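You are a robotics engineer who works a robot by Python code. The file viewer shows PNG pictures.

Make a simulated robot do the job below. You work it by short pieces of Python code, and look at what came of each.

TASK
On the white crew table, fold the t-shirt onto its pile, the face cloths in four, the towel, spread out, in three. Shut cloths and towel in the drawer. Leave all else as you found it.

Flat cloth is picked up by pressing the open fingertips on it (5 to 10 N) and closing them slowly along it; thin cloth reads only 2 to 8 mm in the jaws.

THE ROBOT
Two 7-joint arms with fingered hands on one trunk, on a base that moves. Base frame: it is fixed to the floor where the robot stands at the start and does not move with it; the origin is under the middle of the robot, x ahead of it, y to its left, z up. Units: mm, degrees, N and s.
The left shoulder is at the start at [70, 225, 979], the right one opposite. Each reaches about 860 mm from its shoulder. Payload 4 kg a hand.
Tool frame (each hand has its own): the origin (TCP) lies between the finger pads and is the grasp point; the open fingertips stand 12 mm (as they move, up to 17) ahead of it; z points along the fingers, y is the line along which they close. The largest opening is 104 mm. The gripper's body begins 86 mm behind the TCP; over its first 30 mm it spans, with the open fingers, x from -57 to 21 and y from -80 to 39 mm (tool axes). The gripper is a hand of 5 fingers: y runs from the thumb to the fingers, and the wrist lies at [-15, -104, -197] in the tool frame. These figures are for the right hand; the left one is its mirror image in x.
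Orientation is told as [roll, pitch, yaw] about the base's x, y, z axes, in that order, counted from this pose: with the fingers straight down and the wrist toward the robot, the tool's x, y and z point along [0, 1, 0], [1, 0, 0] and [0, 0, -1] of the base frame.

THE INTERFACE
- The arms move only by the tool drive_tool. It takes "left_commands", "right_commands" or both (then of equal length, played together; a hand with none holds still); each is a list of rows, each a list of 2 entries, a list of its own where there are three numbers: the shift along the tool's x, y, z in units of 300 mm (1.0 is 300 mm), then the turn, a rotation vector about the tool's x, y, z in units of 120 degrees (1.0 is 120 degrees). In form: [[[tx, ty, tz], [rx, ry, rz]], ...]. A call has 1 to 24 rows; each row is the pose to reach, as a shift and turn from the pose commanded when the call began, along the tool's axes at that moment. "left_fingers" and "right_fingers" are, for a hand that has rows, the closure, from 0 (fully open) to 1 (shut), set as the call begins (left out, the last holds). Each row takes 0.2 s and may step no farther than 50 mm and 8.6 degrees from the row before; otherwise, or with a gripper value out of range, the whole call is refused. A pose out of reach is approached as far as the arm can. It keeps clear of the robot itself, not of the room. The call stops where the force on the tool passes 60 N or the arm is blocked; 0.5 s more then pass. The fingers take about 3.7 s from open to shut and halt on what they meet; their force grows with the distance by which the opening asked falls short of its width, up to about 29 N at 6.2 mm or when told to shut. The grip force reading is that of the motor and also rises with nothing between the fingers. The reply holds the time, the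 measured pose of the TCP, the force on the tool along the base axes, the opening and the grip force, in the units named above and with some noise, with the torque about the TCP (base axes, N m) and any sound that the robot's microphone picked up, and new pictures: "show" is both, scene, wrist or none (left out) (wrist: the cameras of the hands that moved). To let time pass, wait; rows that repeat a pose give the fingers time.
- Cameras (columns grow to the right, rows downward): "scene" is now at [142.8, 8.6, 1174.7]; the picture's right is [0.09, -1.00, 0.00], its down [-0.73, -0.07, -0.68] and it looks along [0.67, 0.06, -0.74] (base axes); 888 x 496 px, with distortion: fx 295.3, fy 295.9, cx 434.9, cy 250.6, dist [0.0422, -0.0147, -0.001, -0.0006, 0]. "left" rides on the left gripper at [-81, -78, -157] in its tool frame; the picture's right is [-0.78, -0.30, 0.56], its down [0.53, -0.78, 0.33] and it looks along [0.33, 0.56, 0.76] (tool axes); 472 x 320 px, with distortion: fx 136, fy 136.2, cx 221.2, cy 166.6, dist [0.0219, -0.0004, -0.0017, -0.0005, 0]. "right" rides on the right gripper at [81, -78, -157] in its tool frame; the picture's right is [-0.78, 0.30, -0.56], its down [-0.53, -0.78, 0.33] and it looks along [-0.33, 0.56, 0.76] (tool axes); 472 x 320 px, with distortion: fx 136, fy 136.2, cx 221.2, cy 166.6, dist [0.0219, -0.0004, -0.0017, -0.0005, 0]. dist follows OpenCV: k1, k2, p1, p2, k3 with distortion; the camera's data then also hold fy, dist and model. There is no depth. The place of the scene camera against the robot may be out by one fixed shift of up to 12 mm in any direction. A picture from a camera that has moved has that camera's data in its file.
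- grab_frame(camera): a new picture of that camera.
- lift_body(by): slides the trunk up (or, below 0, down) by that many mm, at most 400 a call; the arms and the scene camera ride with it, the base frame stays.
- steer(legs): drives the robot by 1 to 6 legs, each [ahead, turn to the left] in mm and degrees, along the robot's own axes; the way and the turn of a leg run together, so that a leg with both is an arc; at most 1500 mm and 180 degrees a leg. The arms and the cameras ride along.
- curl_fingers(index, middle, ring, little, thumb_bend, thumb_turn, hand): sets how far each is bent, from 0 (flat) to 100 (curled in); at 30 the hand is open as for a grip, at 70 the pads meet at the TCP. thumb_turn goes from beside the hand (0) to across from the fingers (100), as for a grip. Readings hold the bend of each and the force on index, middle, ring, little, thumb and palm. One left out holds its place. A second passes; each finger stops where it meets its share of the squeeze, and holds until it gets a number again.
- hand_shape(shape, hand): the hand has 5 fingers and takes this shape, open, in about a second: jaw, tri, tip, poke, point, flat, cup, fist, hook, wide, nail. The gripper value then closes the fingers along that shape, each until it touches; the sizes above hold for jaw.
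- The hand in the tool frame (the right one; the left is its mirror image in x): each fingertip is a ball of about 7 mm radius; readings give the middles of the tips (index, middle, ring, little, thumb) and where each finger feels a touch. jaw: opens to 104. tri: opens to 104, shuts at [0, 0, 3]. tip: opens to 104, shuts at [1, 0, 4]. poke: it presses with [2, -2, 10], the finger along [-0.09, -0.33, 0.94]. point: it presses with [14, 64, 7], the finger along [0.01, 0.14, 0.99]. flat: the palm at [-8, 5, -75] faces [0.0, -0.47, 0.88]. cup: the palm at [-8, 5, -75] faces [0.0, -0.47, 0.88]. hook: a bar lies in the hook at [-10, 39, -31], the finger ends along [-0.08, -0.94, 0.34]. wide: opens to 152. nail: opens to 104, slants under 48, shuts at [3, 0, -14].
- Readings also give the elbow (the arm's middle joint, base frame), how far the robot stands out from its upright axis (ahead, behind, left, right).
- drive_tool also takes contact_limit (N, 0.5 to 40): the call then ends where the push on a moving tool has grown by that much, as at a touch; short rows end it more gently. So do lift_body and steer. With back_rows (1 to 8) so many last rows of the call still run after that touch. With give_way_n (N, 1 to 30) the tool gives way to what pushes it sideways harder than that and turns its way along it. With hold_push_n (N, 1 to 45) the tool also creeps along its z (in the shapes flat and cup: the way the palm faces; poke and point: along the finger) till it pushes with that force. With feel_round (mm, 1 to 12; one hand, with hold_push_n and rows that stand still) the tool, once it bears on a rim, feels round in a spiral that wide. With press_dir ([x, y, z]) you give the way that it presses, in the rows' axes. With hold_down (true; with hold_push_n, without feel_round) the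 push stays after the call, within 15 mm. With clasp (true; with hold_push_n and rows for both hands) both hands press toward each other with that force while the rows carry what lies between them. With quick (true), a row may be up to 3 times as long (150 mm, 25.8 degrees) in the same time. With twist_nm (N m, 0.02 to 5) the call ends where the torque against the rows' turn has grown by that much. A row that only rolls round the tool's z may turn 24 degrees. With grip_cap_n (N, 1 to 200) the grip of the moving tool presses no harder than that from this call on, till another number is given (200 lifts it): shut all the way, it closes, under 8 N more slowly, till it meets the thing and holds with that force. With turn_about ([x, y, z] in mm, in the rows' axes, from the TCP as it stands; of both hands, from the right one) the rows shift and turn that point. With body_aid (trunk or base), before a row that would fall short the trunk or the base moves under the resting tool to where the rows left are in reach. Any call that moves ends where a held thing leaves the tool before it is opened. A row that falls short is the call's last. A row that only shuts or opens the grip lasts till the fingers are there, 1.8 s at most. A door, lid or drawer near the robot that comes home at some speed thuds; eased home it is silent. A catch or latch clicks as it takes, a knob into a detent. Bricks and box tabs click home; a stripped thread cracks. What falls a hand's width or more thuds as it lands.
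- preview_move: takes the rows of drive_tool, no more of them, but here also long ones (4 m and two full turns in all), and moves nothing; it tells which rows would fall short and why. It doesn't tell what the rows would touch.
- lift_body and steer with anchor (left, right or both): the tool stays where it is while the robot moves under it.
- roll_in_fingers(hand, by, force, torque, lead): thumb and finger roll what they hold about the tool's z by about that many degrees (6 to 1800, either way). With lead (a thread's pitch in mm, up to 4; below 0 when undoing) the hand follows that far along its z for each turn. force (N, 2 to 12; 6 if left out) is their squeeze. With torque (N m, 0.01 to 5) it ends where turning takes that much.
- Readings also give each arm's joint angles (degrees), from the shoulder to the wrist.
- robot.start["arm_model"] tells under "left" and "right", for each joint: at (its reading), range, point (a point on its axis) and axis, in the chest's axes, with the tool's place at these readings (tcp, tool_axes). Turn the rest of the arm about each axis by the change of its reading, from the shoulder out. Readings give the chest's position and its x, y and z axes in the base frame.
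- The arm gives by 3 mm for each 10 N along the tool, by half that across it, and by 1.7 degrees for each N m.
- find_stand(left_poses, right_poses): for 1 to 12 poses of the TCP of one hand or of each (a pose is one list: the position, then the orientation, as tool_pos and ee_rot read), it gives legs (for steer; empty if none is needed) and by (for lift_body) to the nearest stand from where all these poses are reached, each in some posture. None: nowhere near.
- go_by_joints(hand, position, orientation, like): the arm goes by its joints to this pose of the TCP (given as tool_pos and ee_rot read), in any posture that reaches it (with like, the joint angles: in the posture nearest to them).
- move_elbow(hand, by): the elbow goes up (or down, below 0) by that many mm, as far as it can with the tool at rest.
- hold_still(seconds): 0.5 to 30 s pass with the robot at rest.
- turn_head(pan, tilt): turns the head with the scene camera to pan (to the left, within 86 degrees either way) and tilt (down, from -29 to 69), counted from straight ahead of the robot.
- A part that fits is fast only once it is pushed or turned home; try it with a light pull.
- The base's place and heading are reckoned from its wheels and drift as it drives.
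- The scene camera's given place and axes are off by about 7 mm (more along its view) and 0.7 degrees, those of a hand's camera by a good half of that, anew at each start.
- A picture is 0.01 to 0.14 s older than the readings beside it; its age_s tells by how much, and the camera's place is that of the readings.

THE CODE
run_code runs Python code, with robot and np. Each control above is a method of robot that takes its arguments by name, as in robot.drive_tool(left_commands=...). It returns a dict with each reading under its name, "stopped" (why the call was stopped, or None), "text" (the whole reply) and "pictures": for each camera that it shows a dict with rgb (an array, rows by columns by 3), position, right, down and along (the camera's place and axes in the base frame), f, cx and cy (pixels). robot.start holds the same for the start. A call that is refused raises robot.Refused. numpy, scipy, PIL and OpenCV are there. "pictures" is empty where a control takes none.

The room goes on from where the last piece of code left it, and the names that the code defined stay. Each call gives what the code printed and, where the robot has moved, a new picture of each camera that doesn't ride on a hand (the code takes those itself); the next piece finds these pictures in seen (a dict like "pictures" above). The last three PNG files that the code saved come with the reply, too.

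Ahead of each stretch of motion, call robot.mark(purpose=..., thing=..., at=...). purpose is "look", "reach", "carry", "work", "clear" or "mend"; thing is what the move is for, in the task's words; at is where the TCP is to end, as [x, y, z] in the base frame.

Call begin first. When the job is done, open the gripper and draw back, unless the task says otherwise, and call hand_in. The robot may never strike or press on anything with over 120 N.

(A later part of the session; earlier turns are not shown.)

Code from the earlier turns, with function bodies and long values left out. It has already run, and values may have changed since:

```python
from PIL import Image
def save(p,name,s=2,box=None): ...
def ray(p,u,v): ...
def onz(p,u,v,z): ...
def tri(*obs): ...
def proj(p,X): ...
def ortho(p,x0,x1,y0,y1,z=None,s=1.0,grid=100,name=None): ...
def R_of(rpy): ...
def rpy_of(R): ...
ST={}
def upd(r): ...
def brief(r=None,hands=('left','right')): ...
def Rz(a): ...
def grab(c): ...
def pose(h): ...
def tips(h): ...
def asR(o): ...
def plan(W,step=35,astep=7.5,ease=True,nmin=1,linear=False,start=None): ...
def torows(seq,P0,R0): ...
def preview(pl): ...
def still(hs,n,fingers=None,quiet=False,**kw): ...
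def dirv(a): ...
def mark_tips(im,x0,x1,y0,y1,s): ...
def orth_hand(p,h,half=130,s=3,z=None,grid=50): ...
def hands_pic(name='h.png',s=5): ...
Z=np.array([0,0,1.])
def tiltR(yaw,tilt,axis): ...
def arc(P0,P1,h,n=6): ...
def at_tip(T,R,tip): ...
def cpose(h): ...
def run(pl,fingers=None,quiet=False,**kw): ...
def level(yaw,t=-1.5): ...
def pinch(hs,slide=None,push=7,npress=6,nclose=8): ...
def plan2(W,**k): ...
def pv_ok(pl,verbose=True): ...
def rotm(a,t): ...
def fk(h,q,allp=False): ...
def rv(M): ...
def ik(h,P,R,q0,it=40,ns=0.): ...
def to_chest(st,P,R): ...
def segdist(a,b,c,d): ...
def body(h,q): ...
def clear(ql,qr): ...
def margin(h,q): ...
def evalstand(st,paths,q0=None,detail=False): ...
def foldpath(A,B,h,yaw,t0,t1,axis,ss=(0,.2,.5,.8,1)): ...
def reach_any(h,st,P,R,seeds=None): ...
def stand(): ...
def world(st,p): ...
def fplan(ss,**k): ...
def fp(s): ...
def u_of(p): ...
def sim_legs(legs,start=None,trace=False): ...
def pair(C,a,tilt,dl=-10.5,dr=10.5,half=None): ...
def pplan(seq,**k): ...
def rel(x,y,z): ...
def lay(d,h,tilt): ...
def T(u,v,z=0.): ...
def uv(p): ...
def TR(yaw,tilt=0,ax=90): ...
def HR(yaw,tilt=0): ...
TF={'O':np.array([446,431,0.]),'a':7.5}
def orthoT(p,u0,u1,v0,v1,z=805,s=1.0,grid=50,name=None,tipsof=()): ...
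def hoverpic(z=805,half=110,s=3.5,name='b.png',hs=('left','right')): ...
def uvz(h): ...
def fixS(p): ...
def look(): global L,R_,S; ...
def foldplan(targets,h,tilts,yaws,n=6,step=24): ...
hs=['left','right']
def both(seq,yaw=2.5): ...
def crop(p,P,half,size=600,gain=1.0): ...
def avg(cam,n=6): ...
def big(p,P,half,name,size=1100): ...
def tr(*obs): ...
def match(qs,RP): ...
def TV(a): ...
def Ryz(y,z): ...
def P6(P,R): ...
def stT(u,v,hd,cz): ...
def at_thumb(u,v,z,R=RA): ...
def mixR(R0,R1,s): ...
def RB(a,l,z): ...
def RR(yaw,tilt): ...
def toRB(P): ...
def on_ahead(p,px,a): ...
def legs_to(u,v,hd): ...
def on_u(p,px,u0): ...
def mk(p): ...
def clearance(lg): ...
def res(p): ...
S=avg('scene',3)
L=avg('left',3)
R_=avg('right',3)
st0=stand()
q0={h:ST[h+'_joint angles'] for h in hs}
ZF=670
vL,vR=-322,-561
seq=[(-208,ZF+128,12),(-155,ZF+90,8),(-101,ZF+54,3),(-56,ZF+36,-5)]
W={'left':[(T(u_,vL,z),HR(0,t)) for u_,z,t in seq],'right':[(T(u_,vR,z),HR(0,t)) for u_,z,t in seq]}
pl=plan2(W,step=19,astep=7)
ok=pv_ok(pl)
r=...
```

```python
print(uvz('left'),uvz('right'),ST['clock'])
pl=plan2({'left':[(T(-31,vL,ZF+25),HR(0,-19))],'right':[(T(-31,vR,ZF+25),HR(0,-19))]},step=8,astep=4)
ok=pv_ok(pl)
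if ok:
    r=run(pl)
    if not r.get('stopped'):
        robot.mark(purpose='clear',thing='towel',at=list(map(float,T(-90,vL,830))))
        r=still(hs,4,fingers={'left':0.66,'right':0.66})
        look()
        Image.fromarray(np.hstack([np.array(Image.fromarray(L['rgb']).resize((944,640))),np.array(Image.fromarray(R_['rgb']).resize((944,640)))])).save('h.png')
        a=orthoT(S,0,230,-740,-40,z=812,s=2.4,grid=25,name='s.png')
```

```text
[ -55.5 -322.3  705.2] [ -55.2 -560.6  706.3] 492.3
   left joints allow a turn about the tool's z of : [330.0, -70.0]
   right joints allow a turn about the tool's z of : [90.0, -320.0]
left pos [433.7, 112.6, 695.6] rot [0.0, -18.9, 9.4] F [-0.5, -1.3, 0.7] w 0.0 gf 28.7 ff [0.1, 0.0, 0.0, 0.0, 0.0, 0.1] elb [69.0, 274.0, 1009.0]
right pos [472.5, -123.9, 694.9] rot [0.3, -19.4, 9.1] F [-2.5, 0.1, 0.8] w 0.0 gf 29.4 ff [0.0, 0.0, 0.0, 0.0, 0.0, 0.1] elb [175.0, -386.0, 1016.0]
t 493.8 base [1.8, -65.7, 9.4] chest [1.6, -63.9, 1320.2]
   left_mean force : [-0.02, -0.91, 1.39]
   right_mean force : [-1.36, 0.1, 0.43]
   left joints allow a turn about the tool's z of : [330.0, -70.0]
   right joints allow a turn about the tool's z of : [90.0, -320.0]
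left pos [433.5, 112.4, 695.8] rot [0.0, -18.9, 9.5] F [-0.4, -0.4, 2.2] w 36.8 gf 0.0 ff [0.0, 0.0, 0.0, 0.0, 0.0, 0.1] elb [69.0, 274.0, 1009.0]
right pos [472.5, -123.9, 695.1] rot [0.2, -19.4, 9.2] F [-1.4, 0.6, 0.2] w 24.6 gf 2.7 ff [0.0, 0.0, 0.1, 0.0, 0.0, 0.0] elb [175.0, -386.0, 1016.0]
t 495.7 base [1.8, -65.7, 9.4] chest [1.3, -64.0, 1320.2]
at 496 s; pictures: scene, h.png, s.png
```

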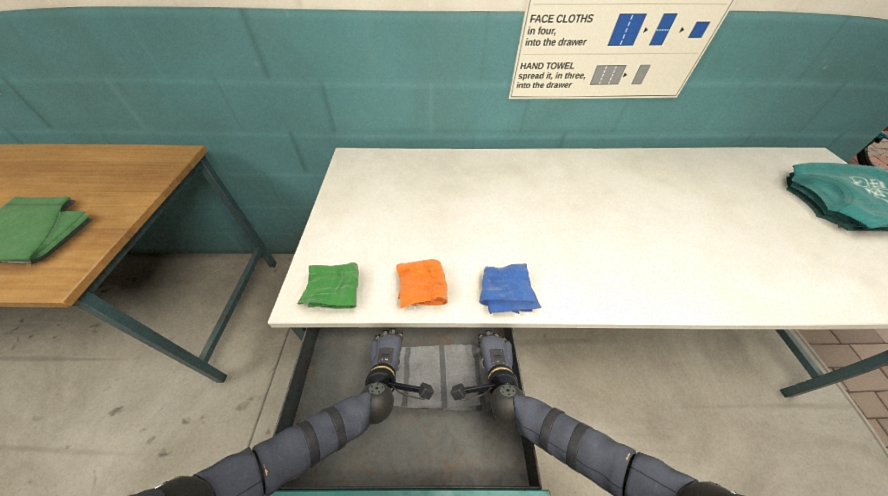

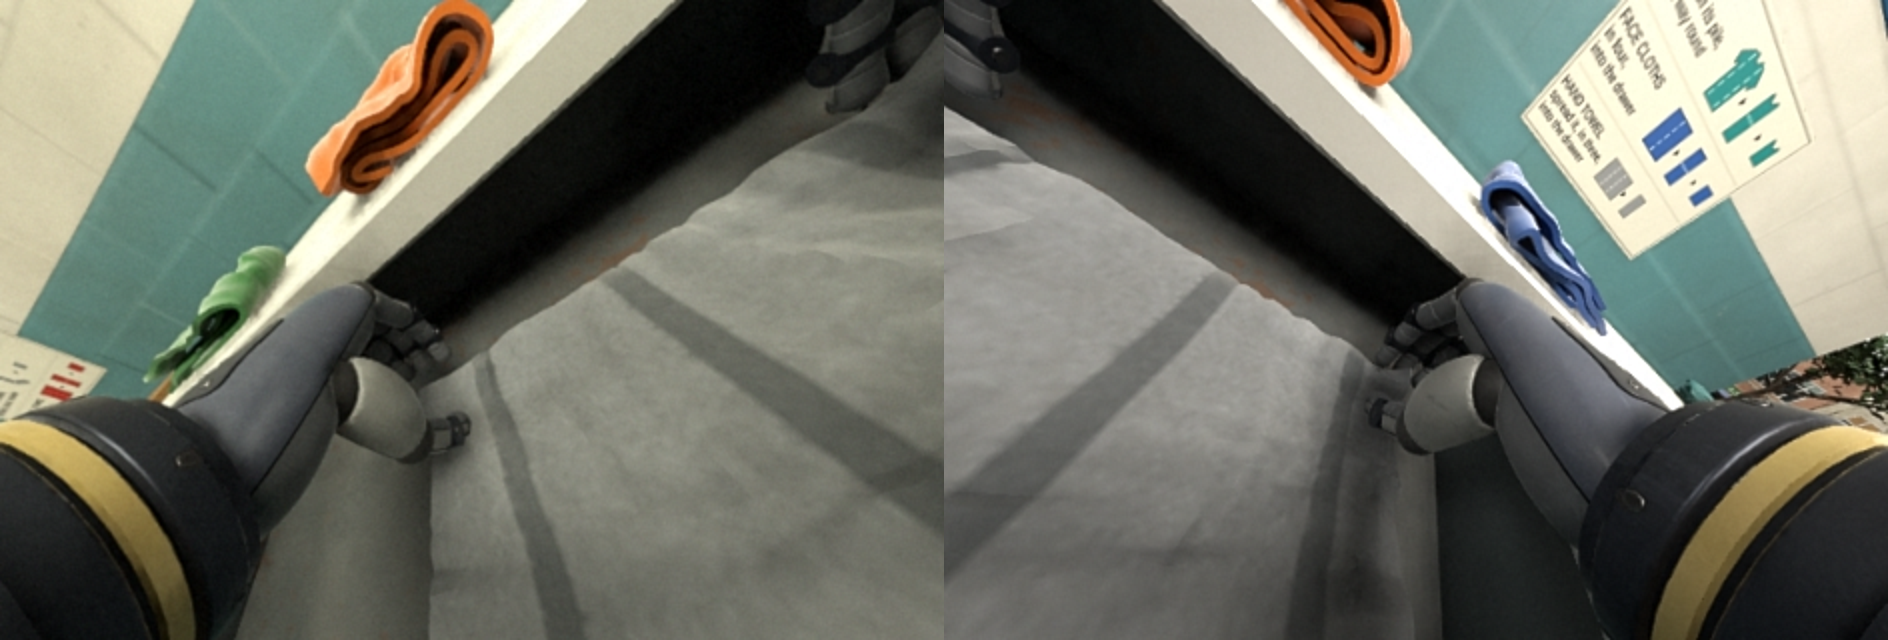

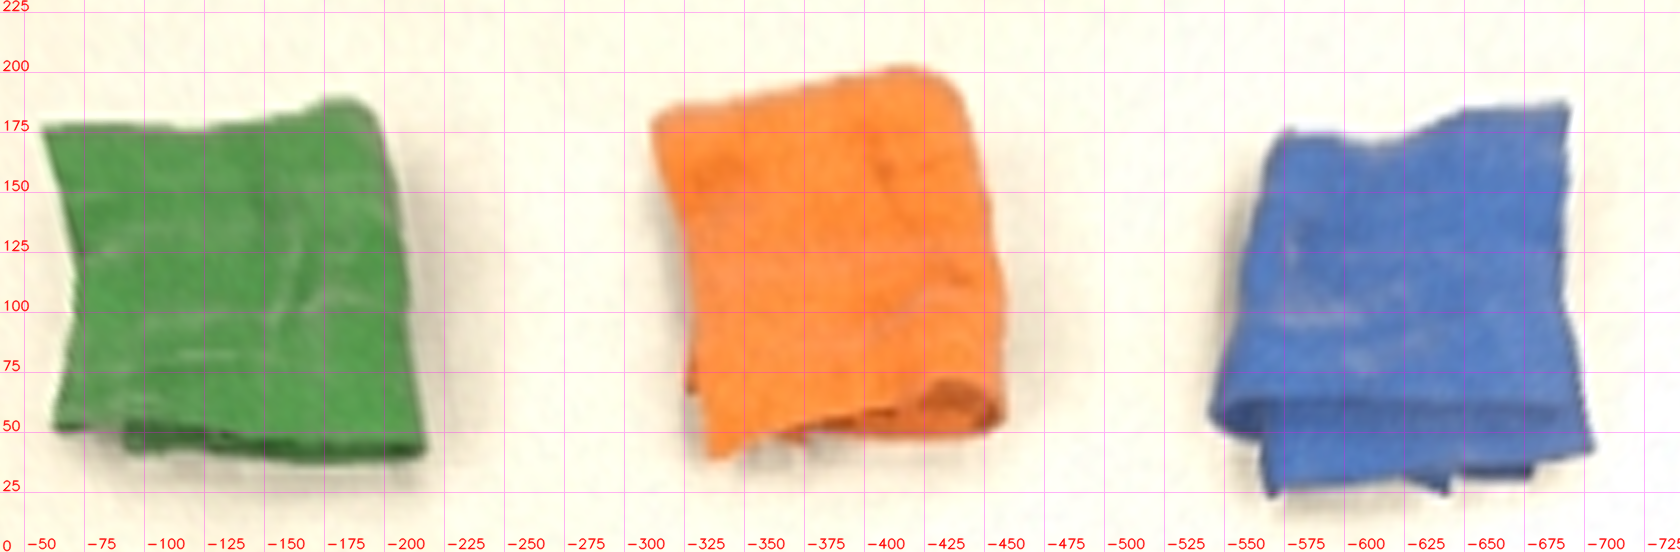

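```python
W={'left':[(T(-46,vL,ZF+41),HR(0,-19)),(T(-85,vL,ZF+95),HR(0,-15)),(T(-85,-335,860),HR(-15,-5)),(T(30,-390,892),HR(-55,0)),(T(116,-442,878),HR(-82,5))],
   'right':[(T(-46,vR,ZF+41),HR(0,-19)),(T(-85,vR+3,ZF+95),HR(0,-15)),(T(-85,-565,860),HR(10,-5)),(T(-20,-670,895),HR(40,0)),(T(60,-730,900),HR(60,0))]}
pl=plan2(W,step=28,astep=8)
ok=pv_ok(pl); print(len(pl['left']),ok)
if ok:
    robot.mark(purpose='reach',thing='orange face cloth',at=list(map(float,T(116,-442,818))))
    r=run(pl,fingers={'left':0.58,'right':0.58})
    S=avg('scene',3);L=avg('left',3);R_=avg('right',3)
    im=orthoT(S,-340,30,-660,-60,z=678,s=2,grid=50); Image.fromarray(np.clip(im*1.5,0,255).astype(np.uint8)).save('s.png')
    ims=[orthoT(p,10,230,-510,-290,z=818,s=2.8,grid=25,tipsof=('left',)) for p in (S,L,R_)]
    Image.fromarray(np.hstack(ims)).save('b.png')
```

```text
17 True
   left joints allow a turn about the tool's z of : [20.0, -130.0]
   right joints allow a turn about the tool's z of : [20.0, -120.0]
left pos [599.3, 18.0, 877.3] rot [-0.1, 4.8, -72.3] F [-1.1, -1.4, 1.1] w 43.9 gf 0.0 ff [0.1, 0.0, 0.1, 0.0, 0.0, 0.0] elb [314.0, 233.0, 1157.0]
right pos [591.3, -276.4, 898.9] rot [0.2, -0.3, 69.4] F [-0.5, 0.9, -1.4] w 43.0 gf 0.0 ff [0.0, 0.1, 0.0, 0.0, 0.0, 0.1] elb [303.0, -509.0, 1193.0]
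t 500.3 base [1.8, -65.7, 9.4] chest [1.6, -63.9, 1319.6]
at 500 s; pictures: scene, s.png, b.png
```

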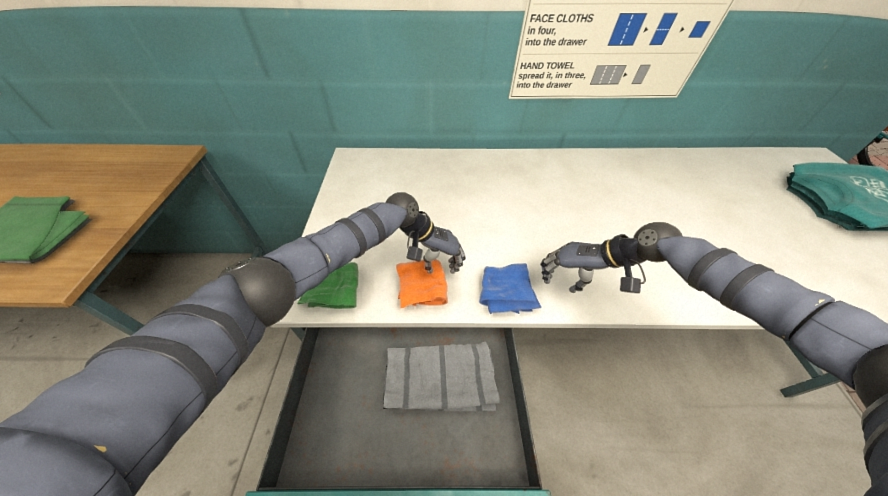

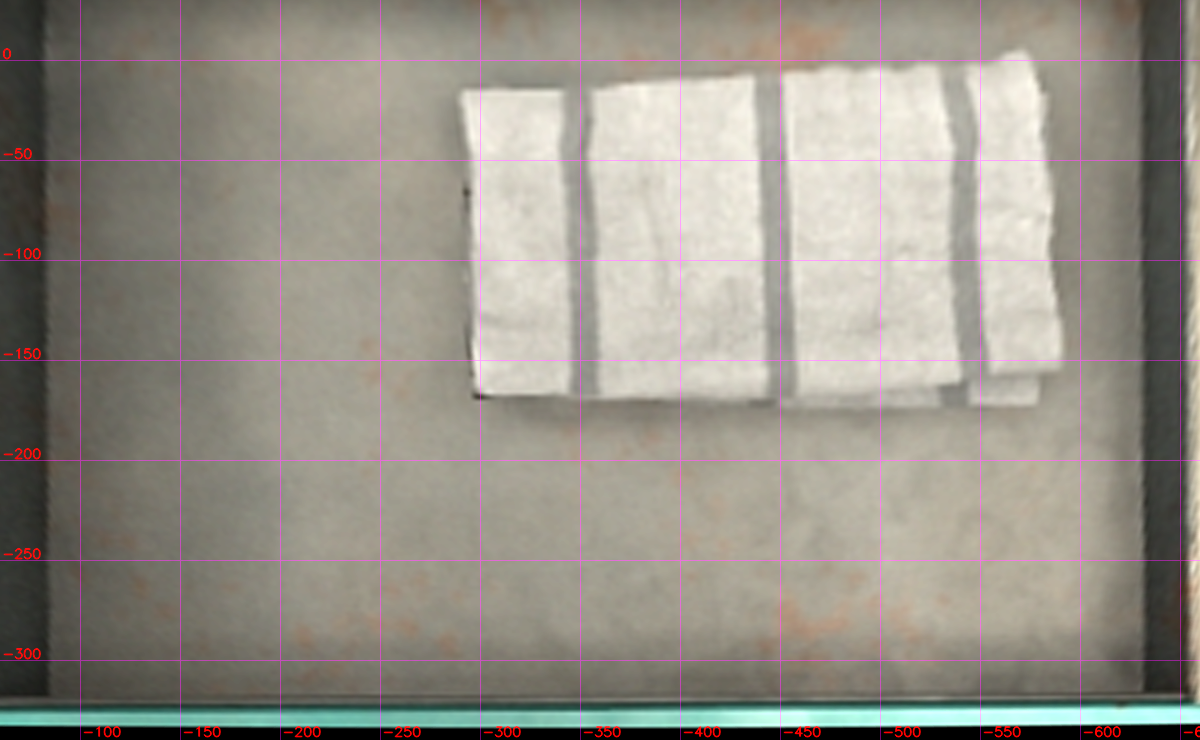

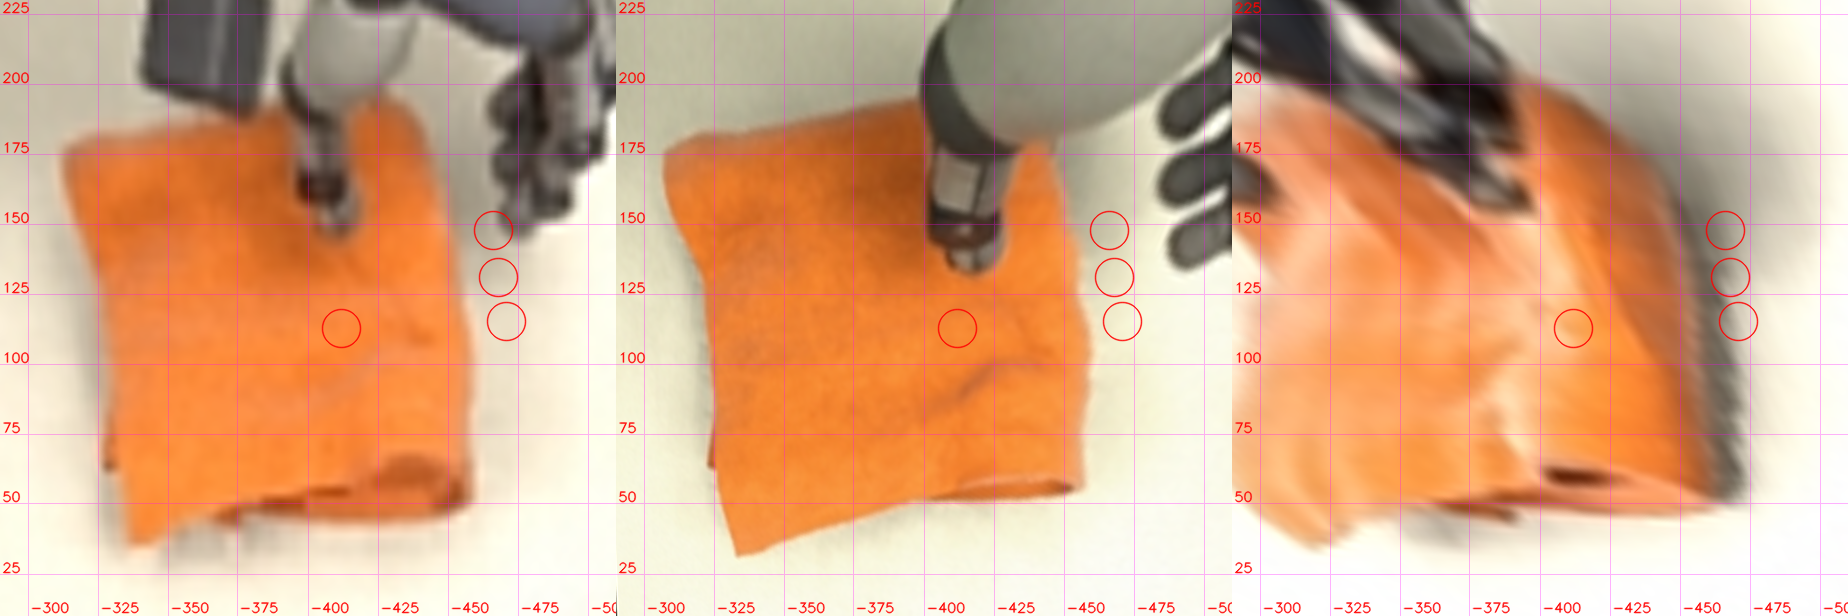

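```python
G=(113,-443)
pl=plan2({'left':[(T(*G,850),HR(-82,6)),(T(*G,826),HR(-82,6))]},step=14)
r=run(pl,quiet=True)
r=pinch(['left'],push=7,nclose=9)
robot.mark(purpose='carry',thing='orange face cloth',at=list(map(float,T(-45,-185,ZF+28))))
r=run(plan2({'left':[(T(108,-440,885),HR(-82,4))]},step=14))
look()
P=T(100,-410,845)
Image.fromarray(np.hstack([crop(S,P,45),crop(L,P,100),crop(R_,P,60)])).save('b.png')
```

```text
pressed {'left': ([595.9, 16.6, 818.6], [1.1, -1.2, 5.7], 43.9)}
   left_mean force : [-1.43, 0.46, 7.75]
   right_mean force : [-0.96, 1.19, -1.13]
   left joints allow a turn about the tool's z of : [0.0, -120.0]
left pos [596.2, 16.8, 820.2] rot [0.3, 6.3, -72.7] F [-0.2, 0.6, 7.1] w 0.0 gf 29.0 ff [0.0, 0.0, 0.0, 0.0, 0.0, 0.0] elb [312.0, 189.0, 1143.0]
t 507.2 base [1.8, -65.7, 9.4] chest [0.5, -64.1, 1319.5]
   left joints allow a turn about the tool's z of : [20.0, -140.0]
left pos [590.4, 18.2, 886.2] rot [-0.2, 3.9, -72.8] F [0.0, 1.1, -1.4] w 0.0 gf 28.8 ff [0.0, 0.0, 0.0, 0.0, 0.1, 0.0] elb [306.0, 247.0, 1151.0]
t 508.8 base [1.8, -65.7, 9.4] chest [1.8, -63.9, 1319.6]
at 509 s; pictures: scene, b.png
```

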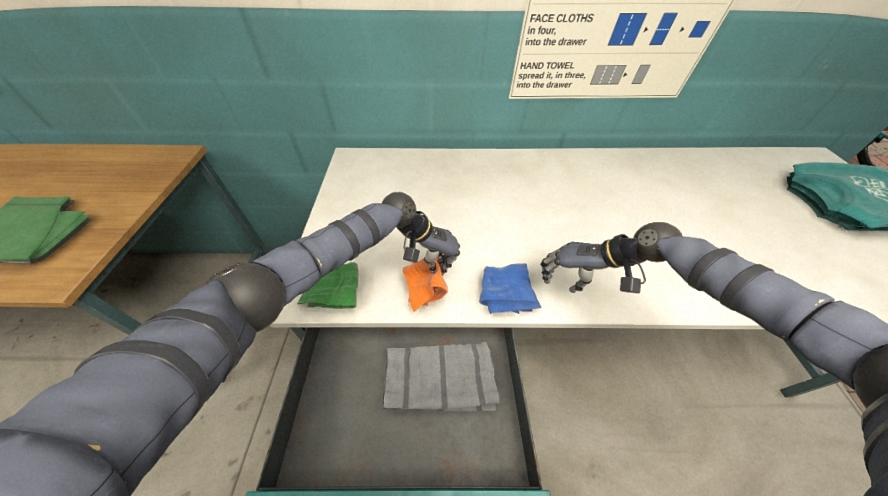

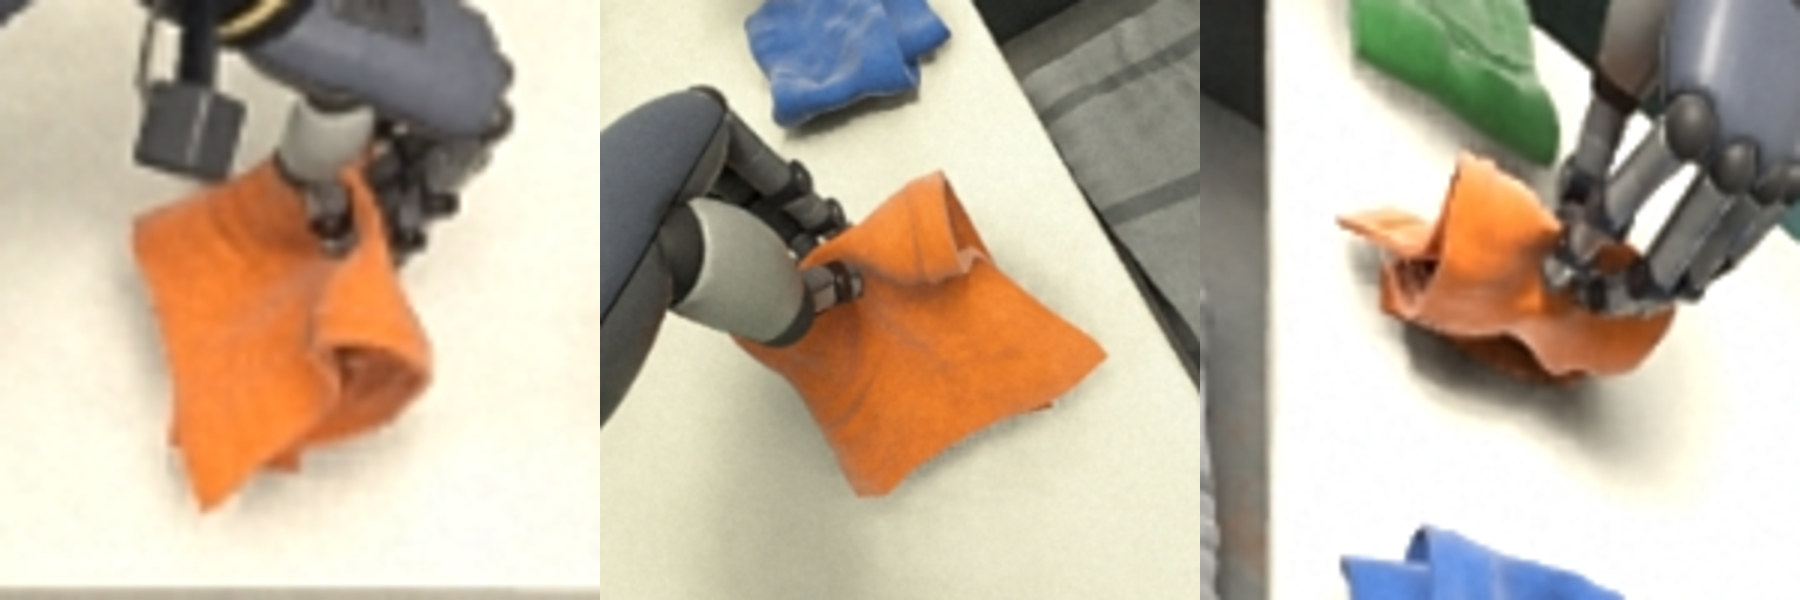

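```python
pl=plan2({'left':[(T(95,-425,945),HR(-80,5)),(T(10,-380,965),HR(-65,5)),(T(-90,-320,940),HR(-45,7))]},step=22)
ok=pv_ok(pl)
if ok:
    r=run(pl)
    look()
    P=T(-90,-320,880)
    Image.fromarray(np.hstack([crop(S,P,60),crop(L,P,100),crop(R_,P,60)])).save('b.png')
    save(R_,'r.png',2)
```

```text
left joints allow a turn about the tool's z of : [210.0, -70.0]
left pos [375.0, 104.1, 940.1] rot [0.2, 6.9, -35.4] F [-0.5, -0.5, 0.6] w 0.0 gf 29.8 ff [0.1, 0.0, 0.0, 0.0, 0.1, 0.1] elb [157.0, 428.0, 1155.0]
t 512.2 base [1.8, -65.7, 9.4] chest [1.7, -63.9, 1319.2]
at 513 s; pictures: scene, b.png, r.png
```

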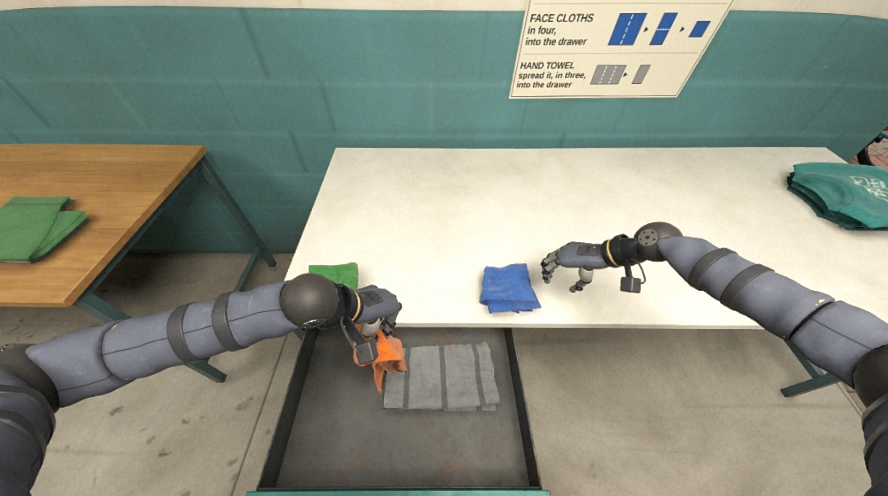

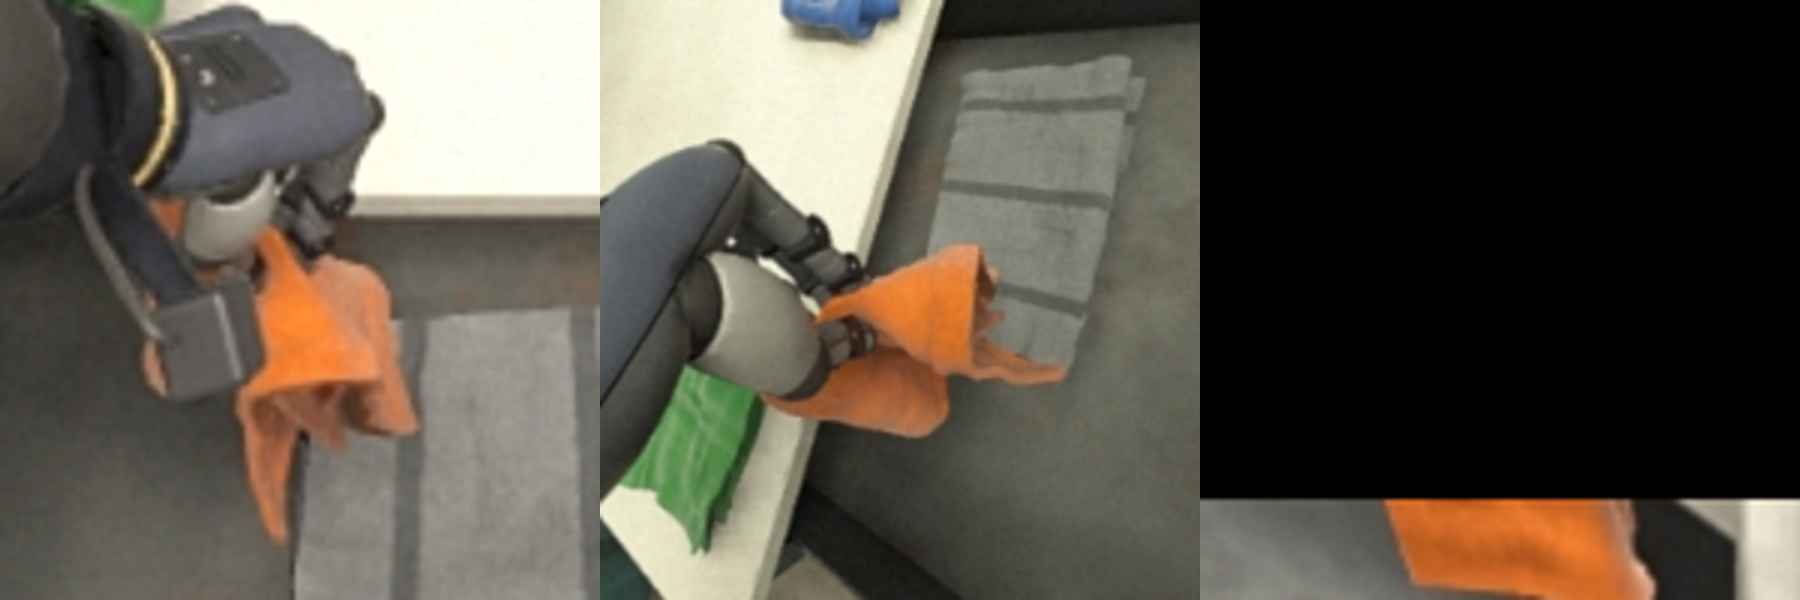

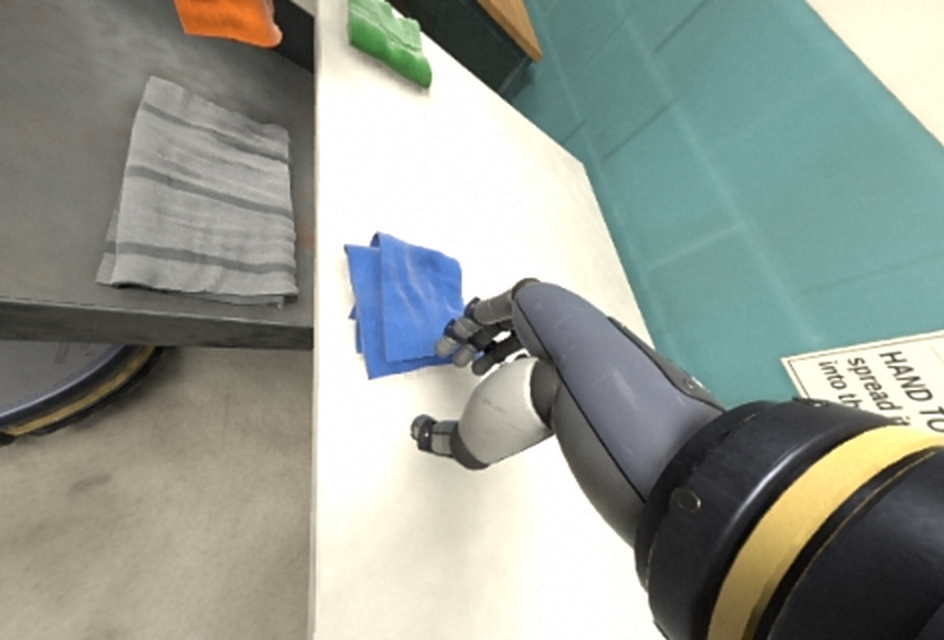

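```python
S=avg('scene',4);L=avg('left',4);R_=avg('right',4)
print(big(S,P,45,'s.png',900),big(L,P,70,'l.png',900))
save(R_,'r.png',8,box=(60,0,180,50))
```

```text
(340, 308, 10.0) (169, 138, 6.428571428571429)
at 515 s; pictures: s.png, l.png, r.png
```

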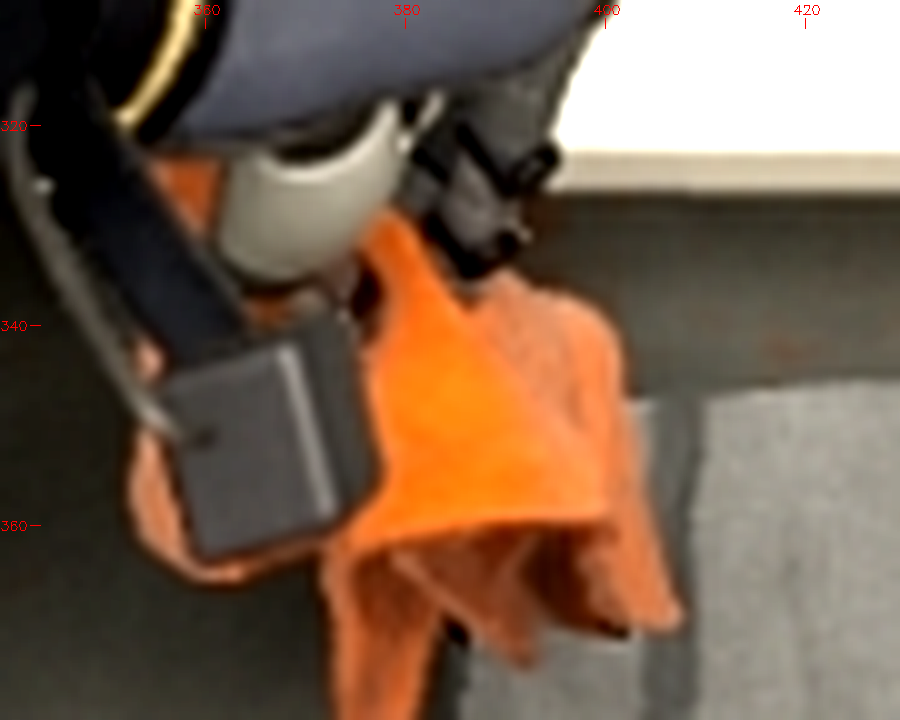

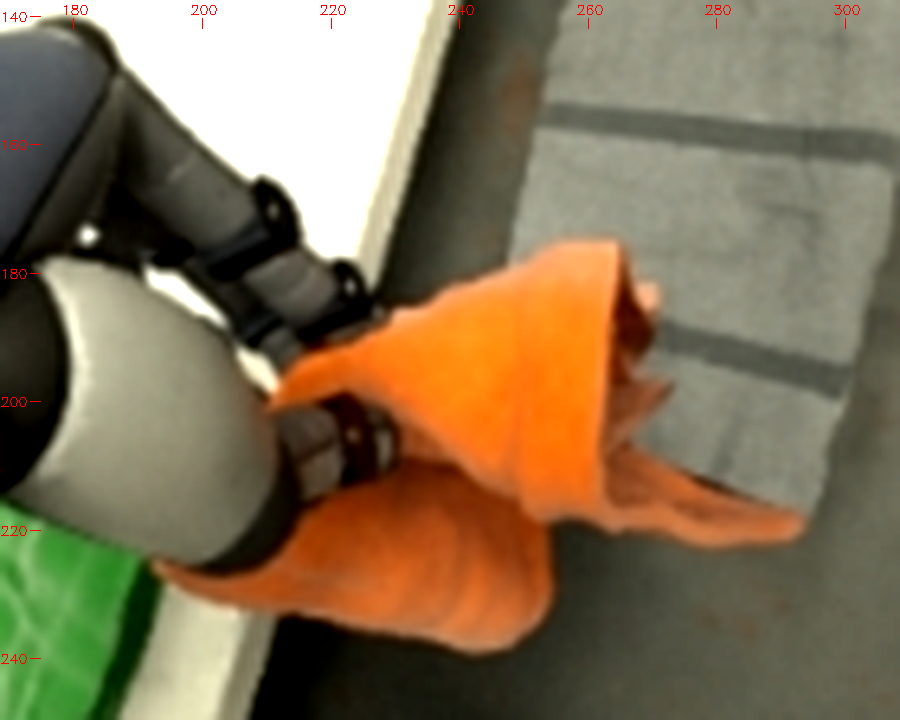

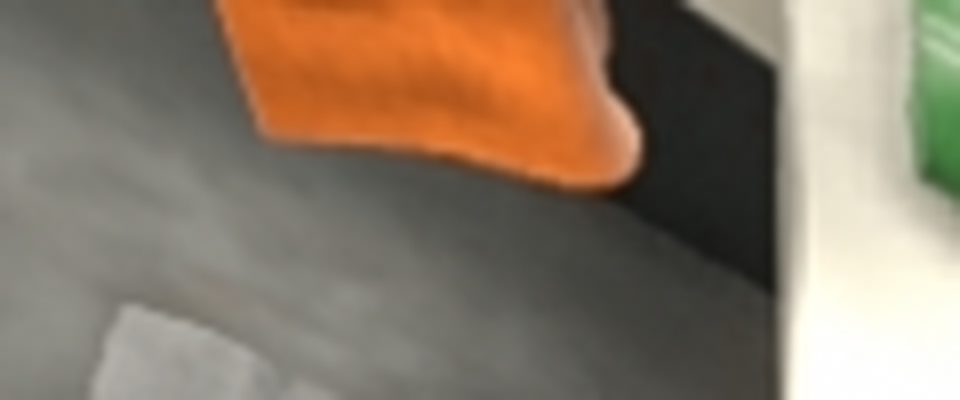

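```python
Pt,Rt=pose('left')
def rel(o):
    X=T(*o[0]); d=X-Pt; f=dirv(TF['a']-45); return 'fwd %.0f left %.0f z %.0f  err %.1f'%(d@f,d@np.cross(Z,f),d[2],o[1])
print('bottom outer',rel(tr((S,(407.5,370)),(R_,(93,17)))),rel(tr((S,(407.5,370)),(L,(270.5,183)))))
print('inner',rel(tr((S,(393,374)),(L,(273,197)))))
print('top outer',rel(tr((S,(380,392)),(L,(293,219)))))
print('bottom far',rel(tr((S,(394,336)),(R_,(138,21)))))
print('top far',rel(tr((S,(357,364)),(L,(247,238)))))
```

```text
bottom outer fwd 12 left -50 z -135  err 0.4 fwd 15 left -44 z -160  err 0.9
inner fwd -20 left -39 z -121  err 0.6
top outer fwd -65 left -52 z -102  err 2.2
bottom far fwd 38 left 26 z -117  err 0.5
top far fwd -66 left 12 z -54  err 4.4
at 515 s; pictures: none, as the robot has not moved
```

```python
v=-186
seq=[(T(-200,-235,885),HR(-15,15)),(T(-268,v,ZF+152),HR(0,22)),(T(-270,v,ZF+130),HR(0,24)),(T(-232,v,ZF+111),HR(0,24)),(T(-182,v,ZF+96),HR(0,22)),(T(-130,v,ZF+70),HR(0,14)),(T(-85,v,ZF+46),HR(0,4)),(T(-44,v,ZF+30),HR(0,-7))]
pl=plan2({'left':seq},step=20,astep=7)
ok=pv_ok(pl); print(len(pl['left']),ok)
if ok:
    r=run(pl)
    look()
    im=orthoT(S,-300,30,-400,-60,z=682,s=2.6,grid=25); im2=orthoT(L,-300,30,-400,-60,z=682,s=2.6,grid=25)
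    Image.fromarray(np.clip(np.hstack([im,im2])*1.4,0,255).astype(np.uint8)).save('s.png')
    save(L,'l.png',2.5)
```

```text
28 True
   left joints allow a turn about the tool's z of : [320.0, -190.0]
left pos [399.6, 244.8, 700.6] rot [0.2, -7.1, 9.4] F [-0.9, -0.7, 0.2] w 0.0 gf 29.0 ff [0.0, 0.0, 0.0, 0.1, 0.0, 0.1] elb [66.0, 381.0, 1068.0]
t 521.2 base [1.8, -65.7, 9.4] chest [1.7, -64.1, 1320.0]
at 521 s; pictures: scene, s.png, l.png
```

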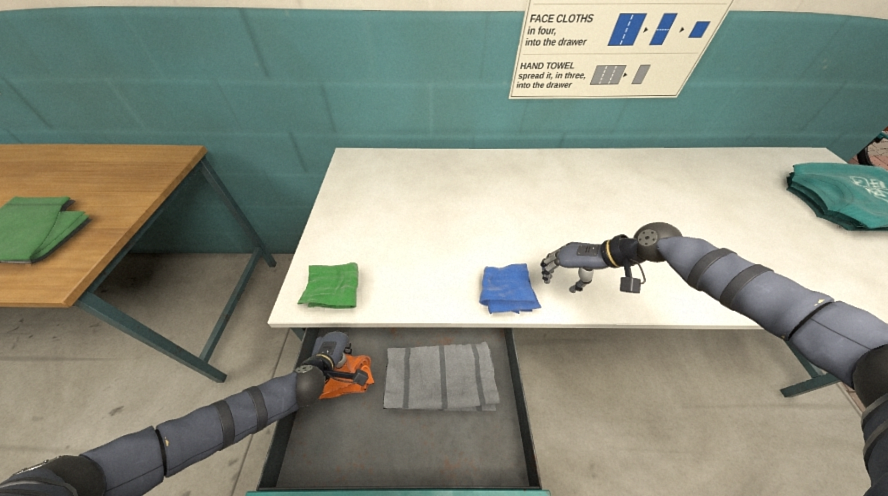

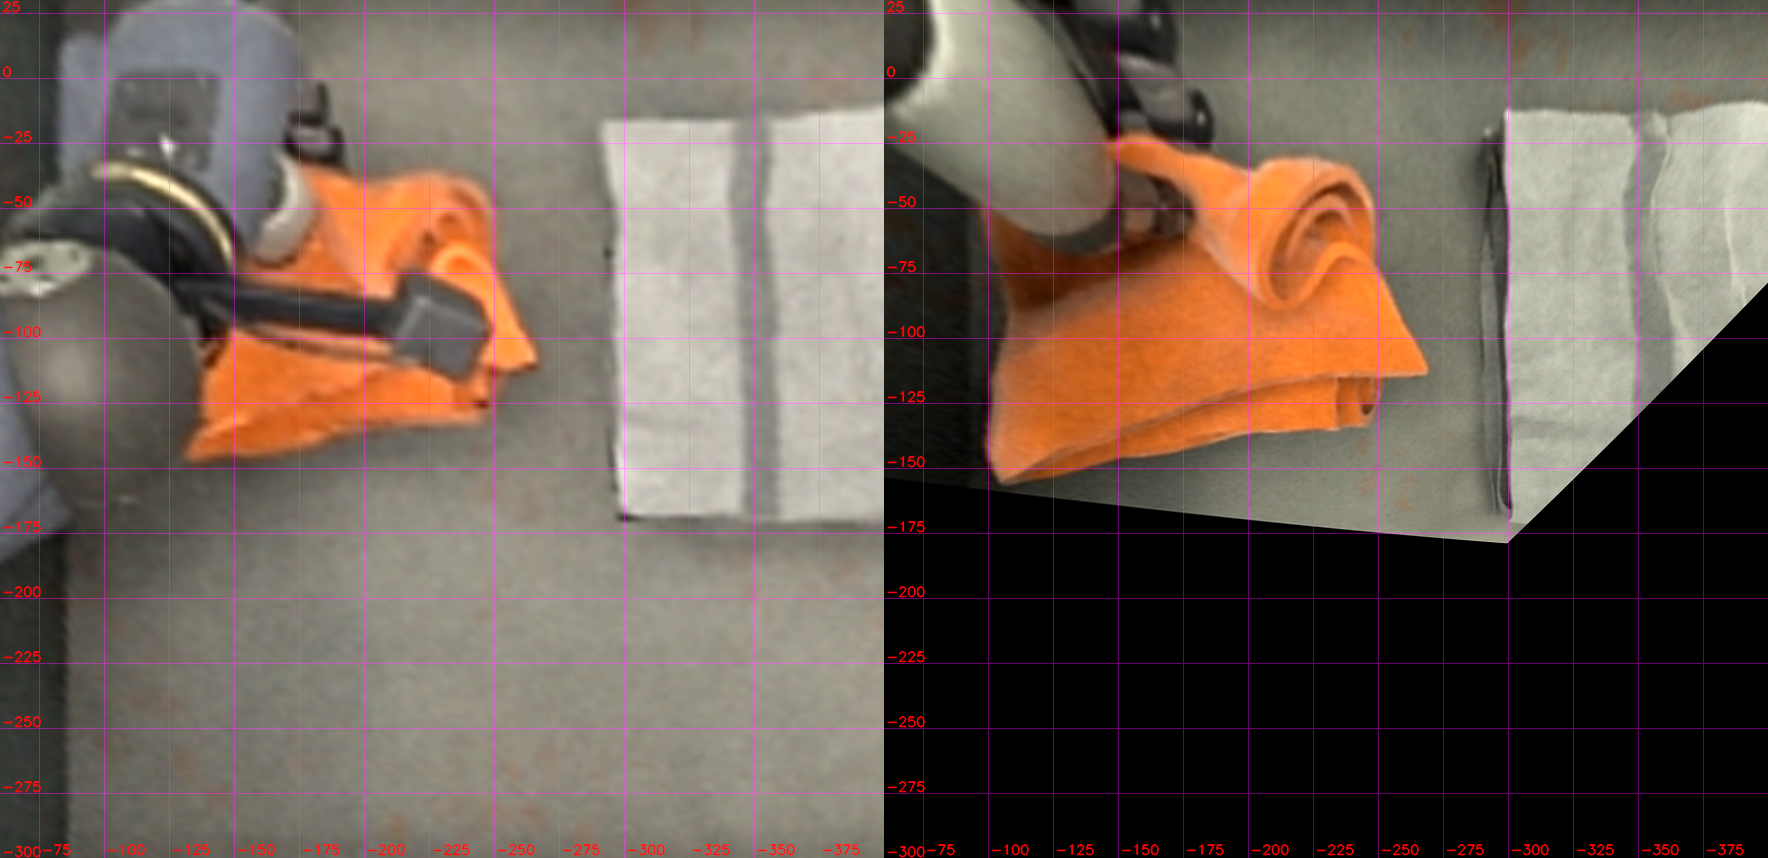

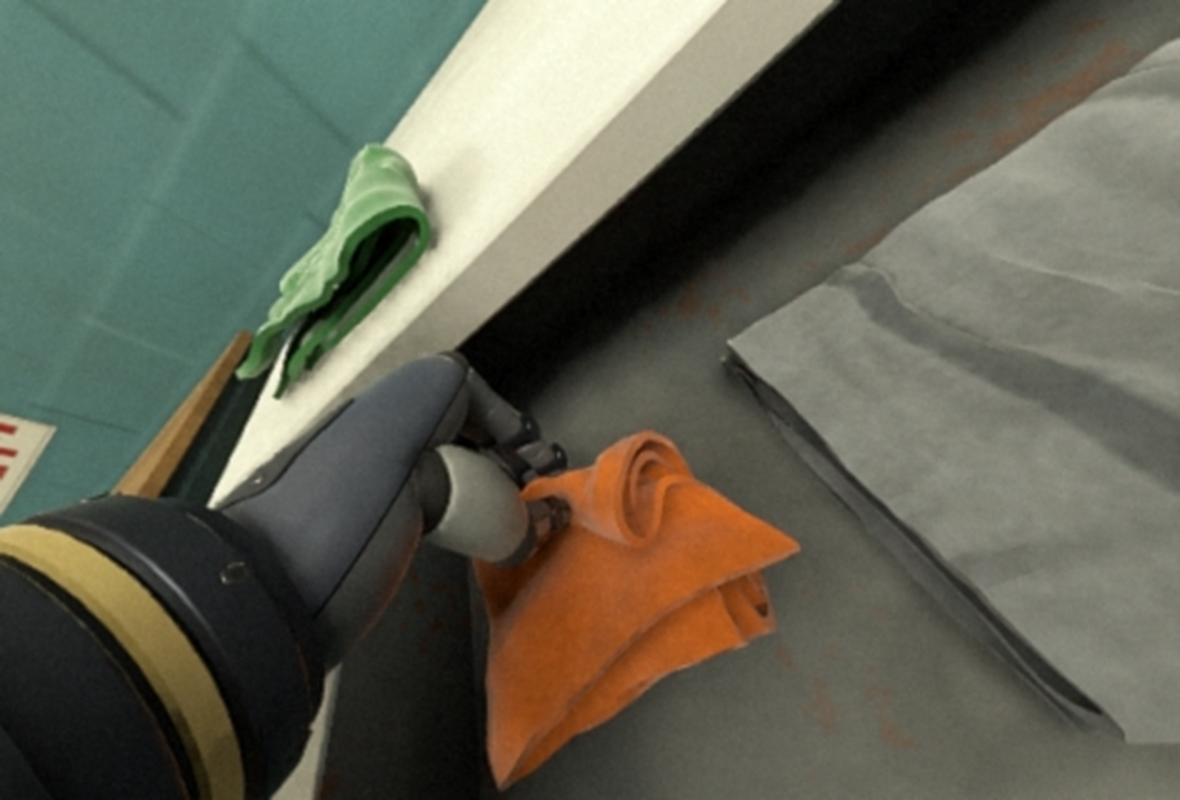

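```python
S=avg('scene',4);L=avg('left',6);R_=avg('right',6)
P=T(-85,-200,690)
im=Image.fromarray(L['rgb']).crop((180,160,340,320)).resize((960,960),Image.LANCZOS)
a=np.clip(np.array(im)*1.5,0,255).astype(np.uint8)
b=crop(R_,P,40,960,1.4)
Image.fromarray(np.hstack([a,b])).save('b.png')
```

```text
at 521 s; pictures: b.png
```

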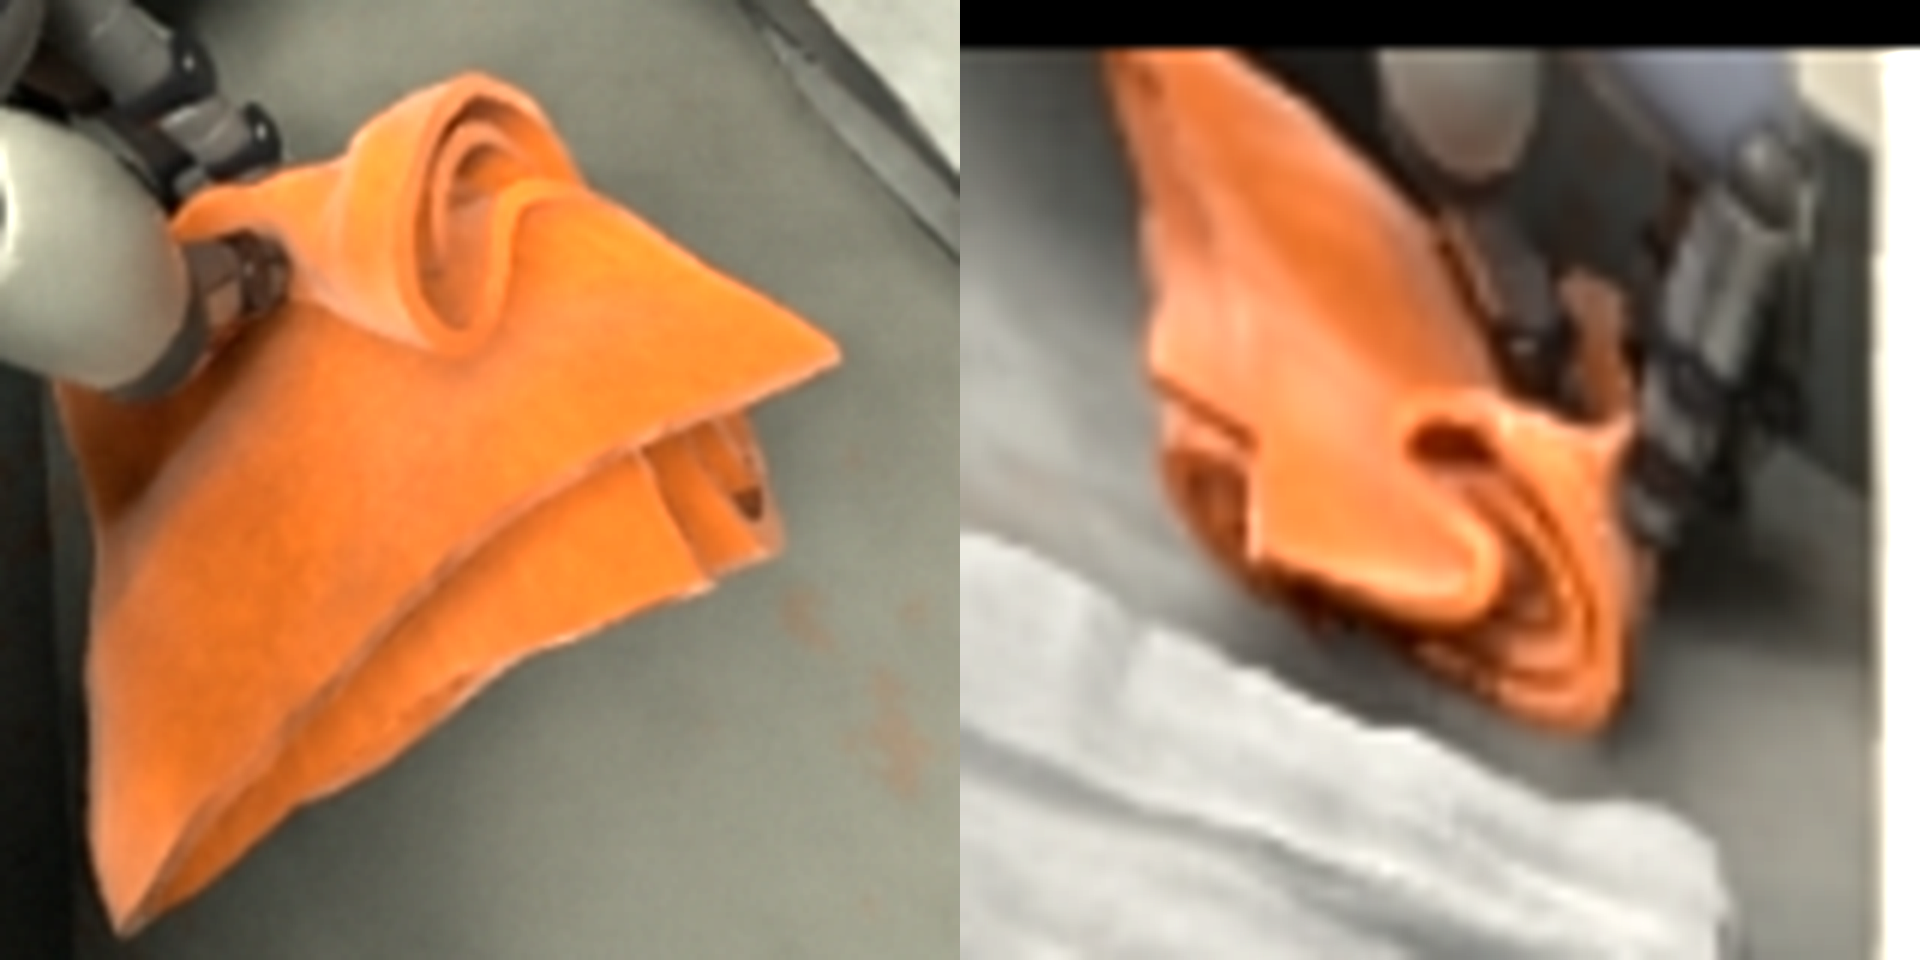

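```python
v=-190
W={'left':[(T(-62,v,ZF+62),HR(0,-8)),(T(-120,v,ZF+140),HR(0,-12)),(T(-220,v,ZF+165),HR(0,-18)),(T(-275,v,ZF+152),HR(0,-20))],
   'right':[(T(30,-700,900),HR(65,-5)),(T(-50,-600,885),HR(78,-20)),(T(-110,-490,830),HR(88,-38)),(T(-120,-440,795),HR(90,-45))]}
pl=plan2(W,step=26,astep=7)
ok=pv_ok(pl); print(len(pl['left']),ok)
if ok:
    robot.mark(purpose='mend',thing='orange face cloth',at=list(map(float,T(-275,v,ZF+152))))
    r=run(pl)
    look()
    save(R_,'r.png',3)
```

```text
16 True
   left joints allow a turn about the tool's z of : [80.0, -180.0]
   right joints allow a turn about the tool's z of : [100.0, -100.0]
left pos [171.7, 201.8, 821.8] rot [0.1, -20.0, 9.6] F [0.3, 0.0, -1.8] w 0.0 gf 28.9 ff [0.0, 0.0, 0.0, 0.0, 0.0, 0.0] elb [-70.0, 433.0, 1148.0]
right pos [365.8, -19.7, 793.3] rot [0.4, -45.0, 99.0] F [-0.6, 0.3, -0.2] w 43.0 gf 0.1 ff [0.0, 0.0, 0.0, 0.1, 0.1, 0.0] elb [222.0, -396.0, 1035.0]
t 525.1 base [1.8, -65.7, 9.4] chest [1.8, -64.0, 1319.9]
at 526 s; pictures: scene, r.png
```

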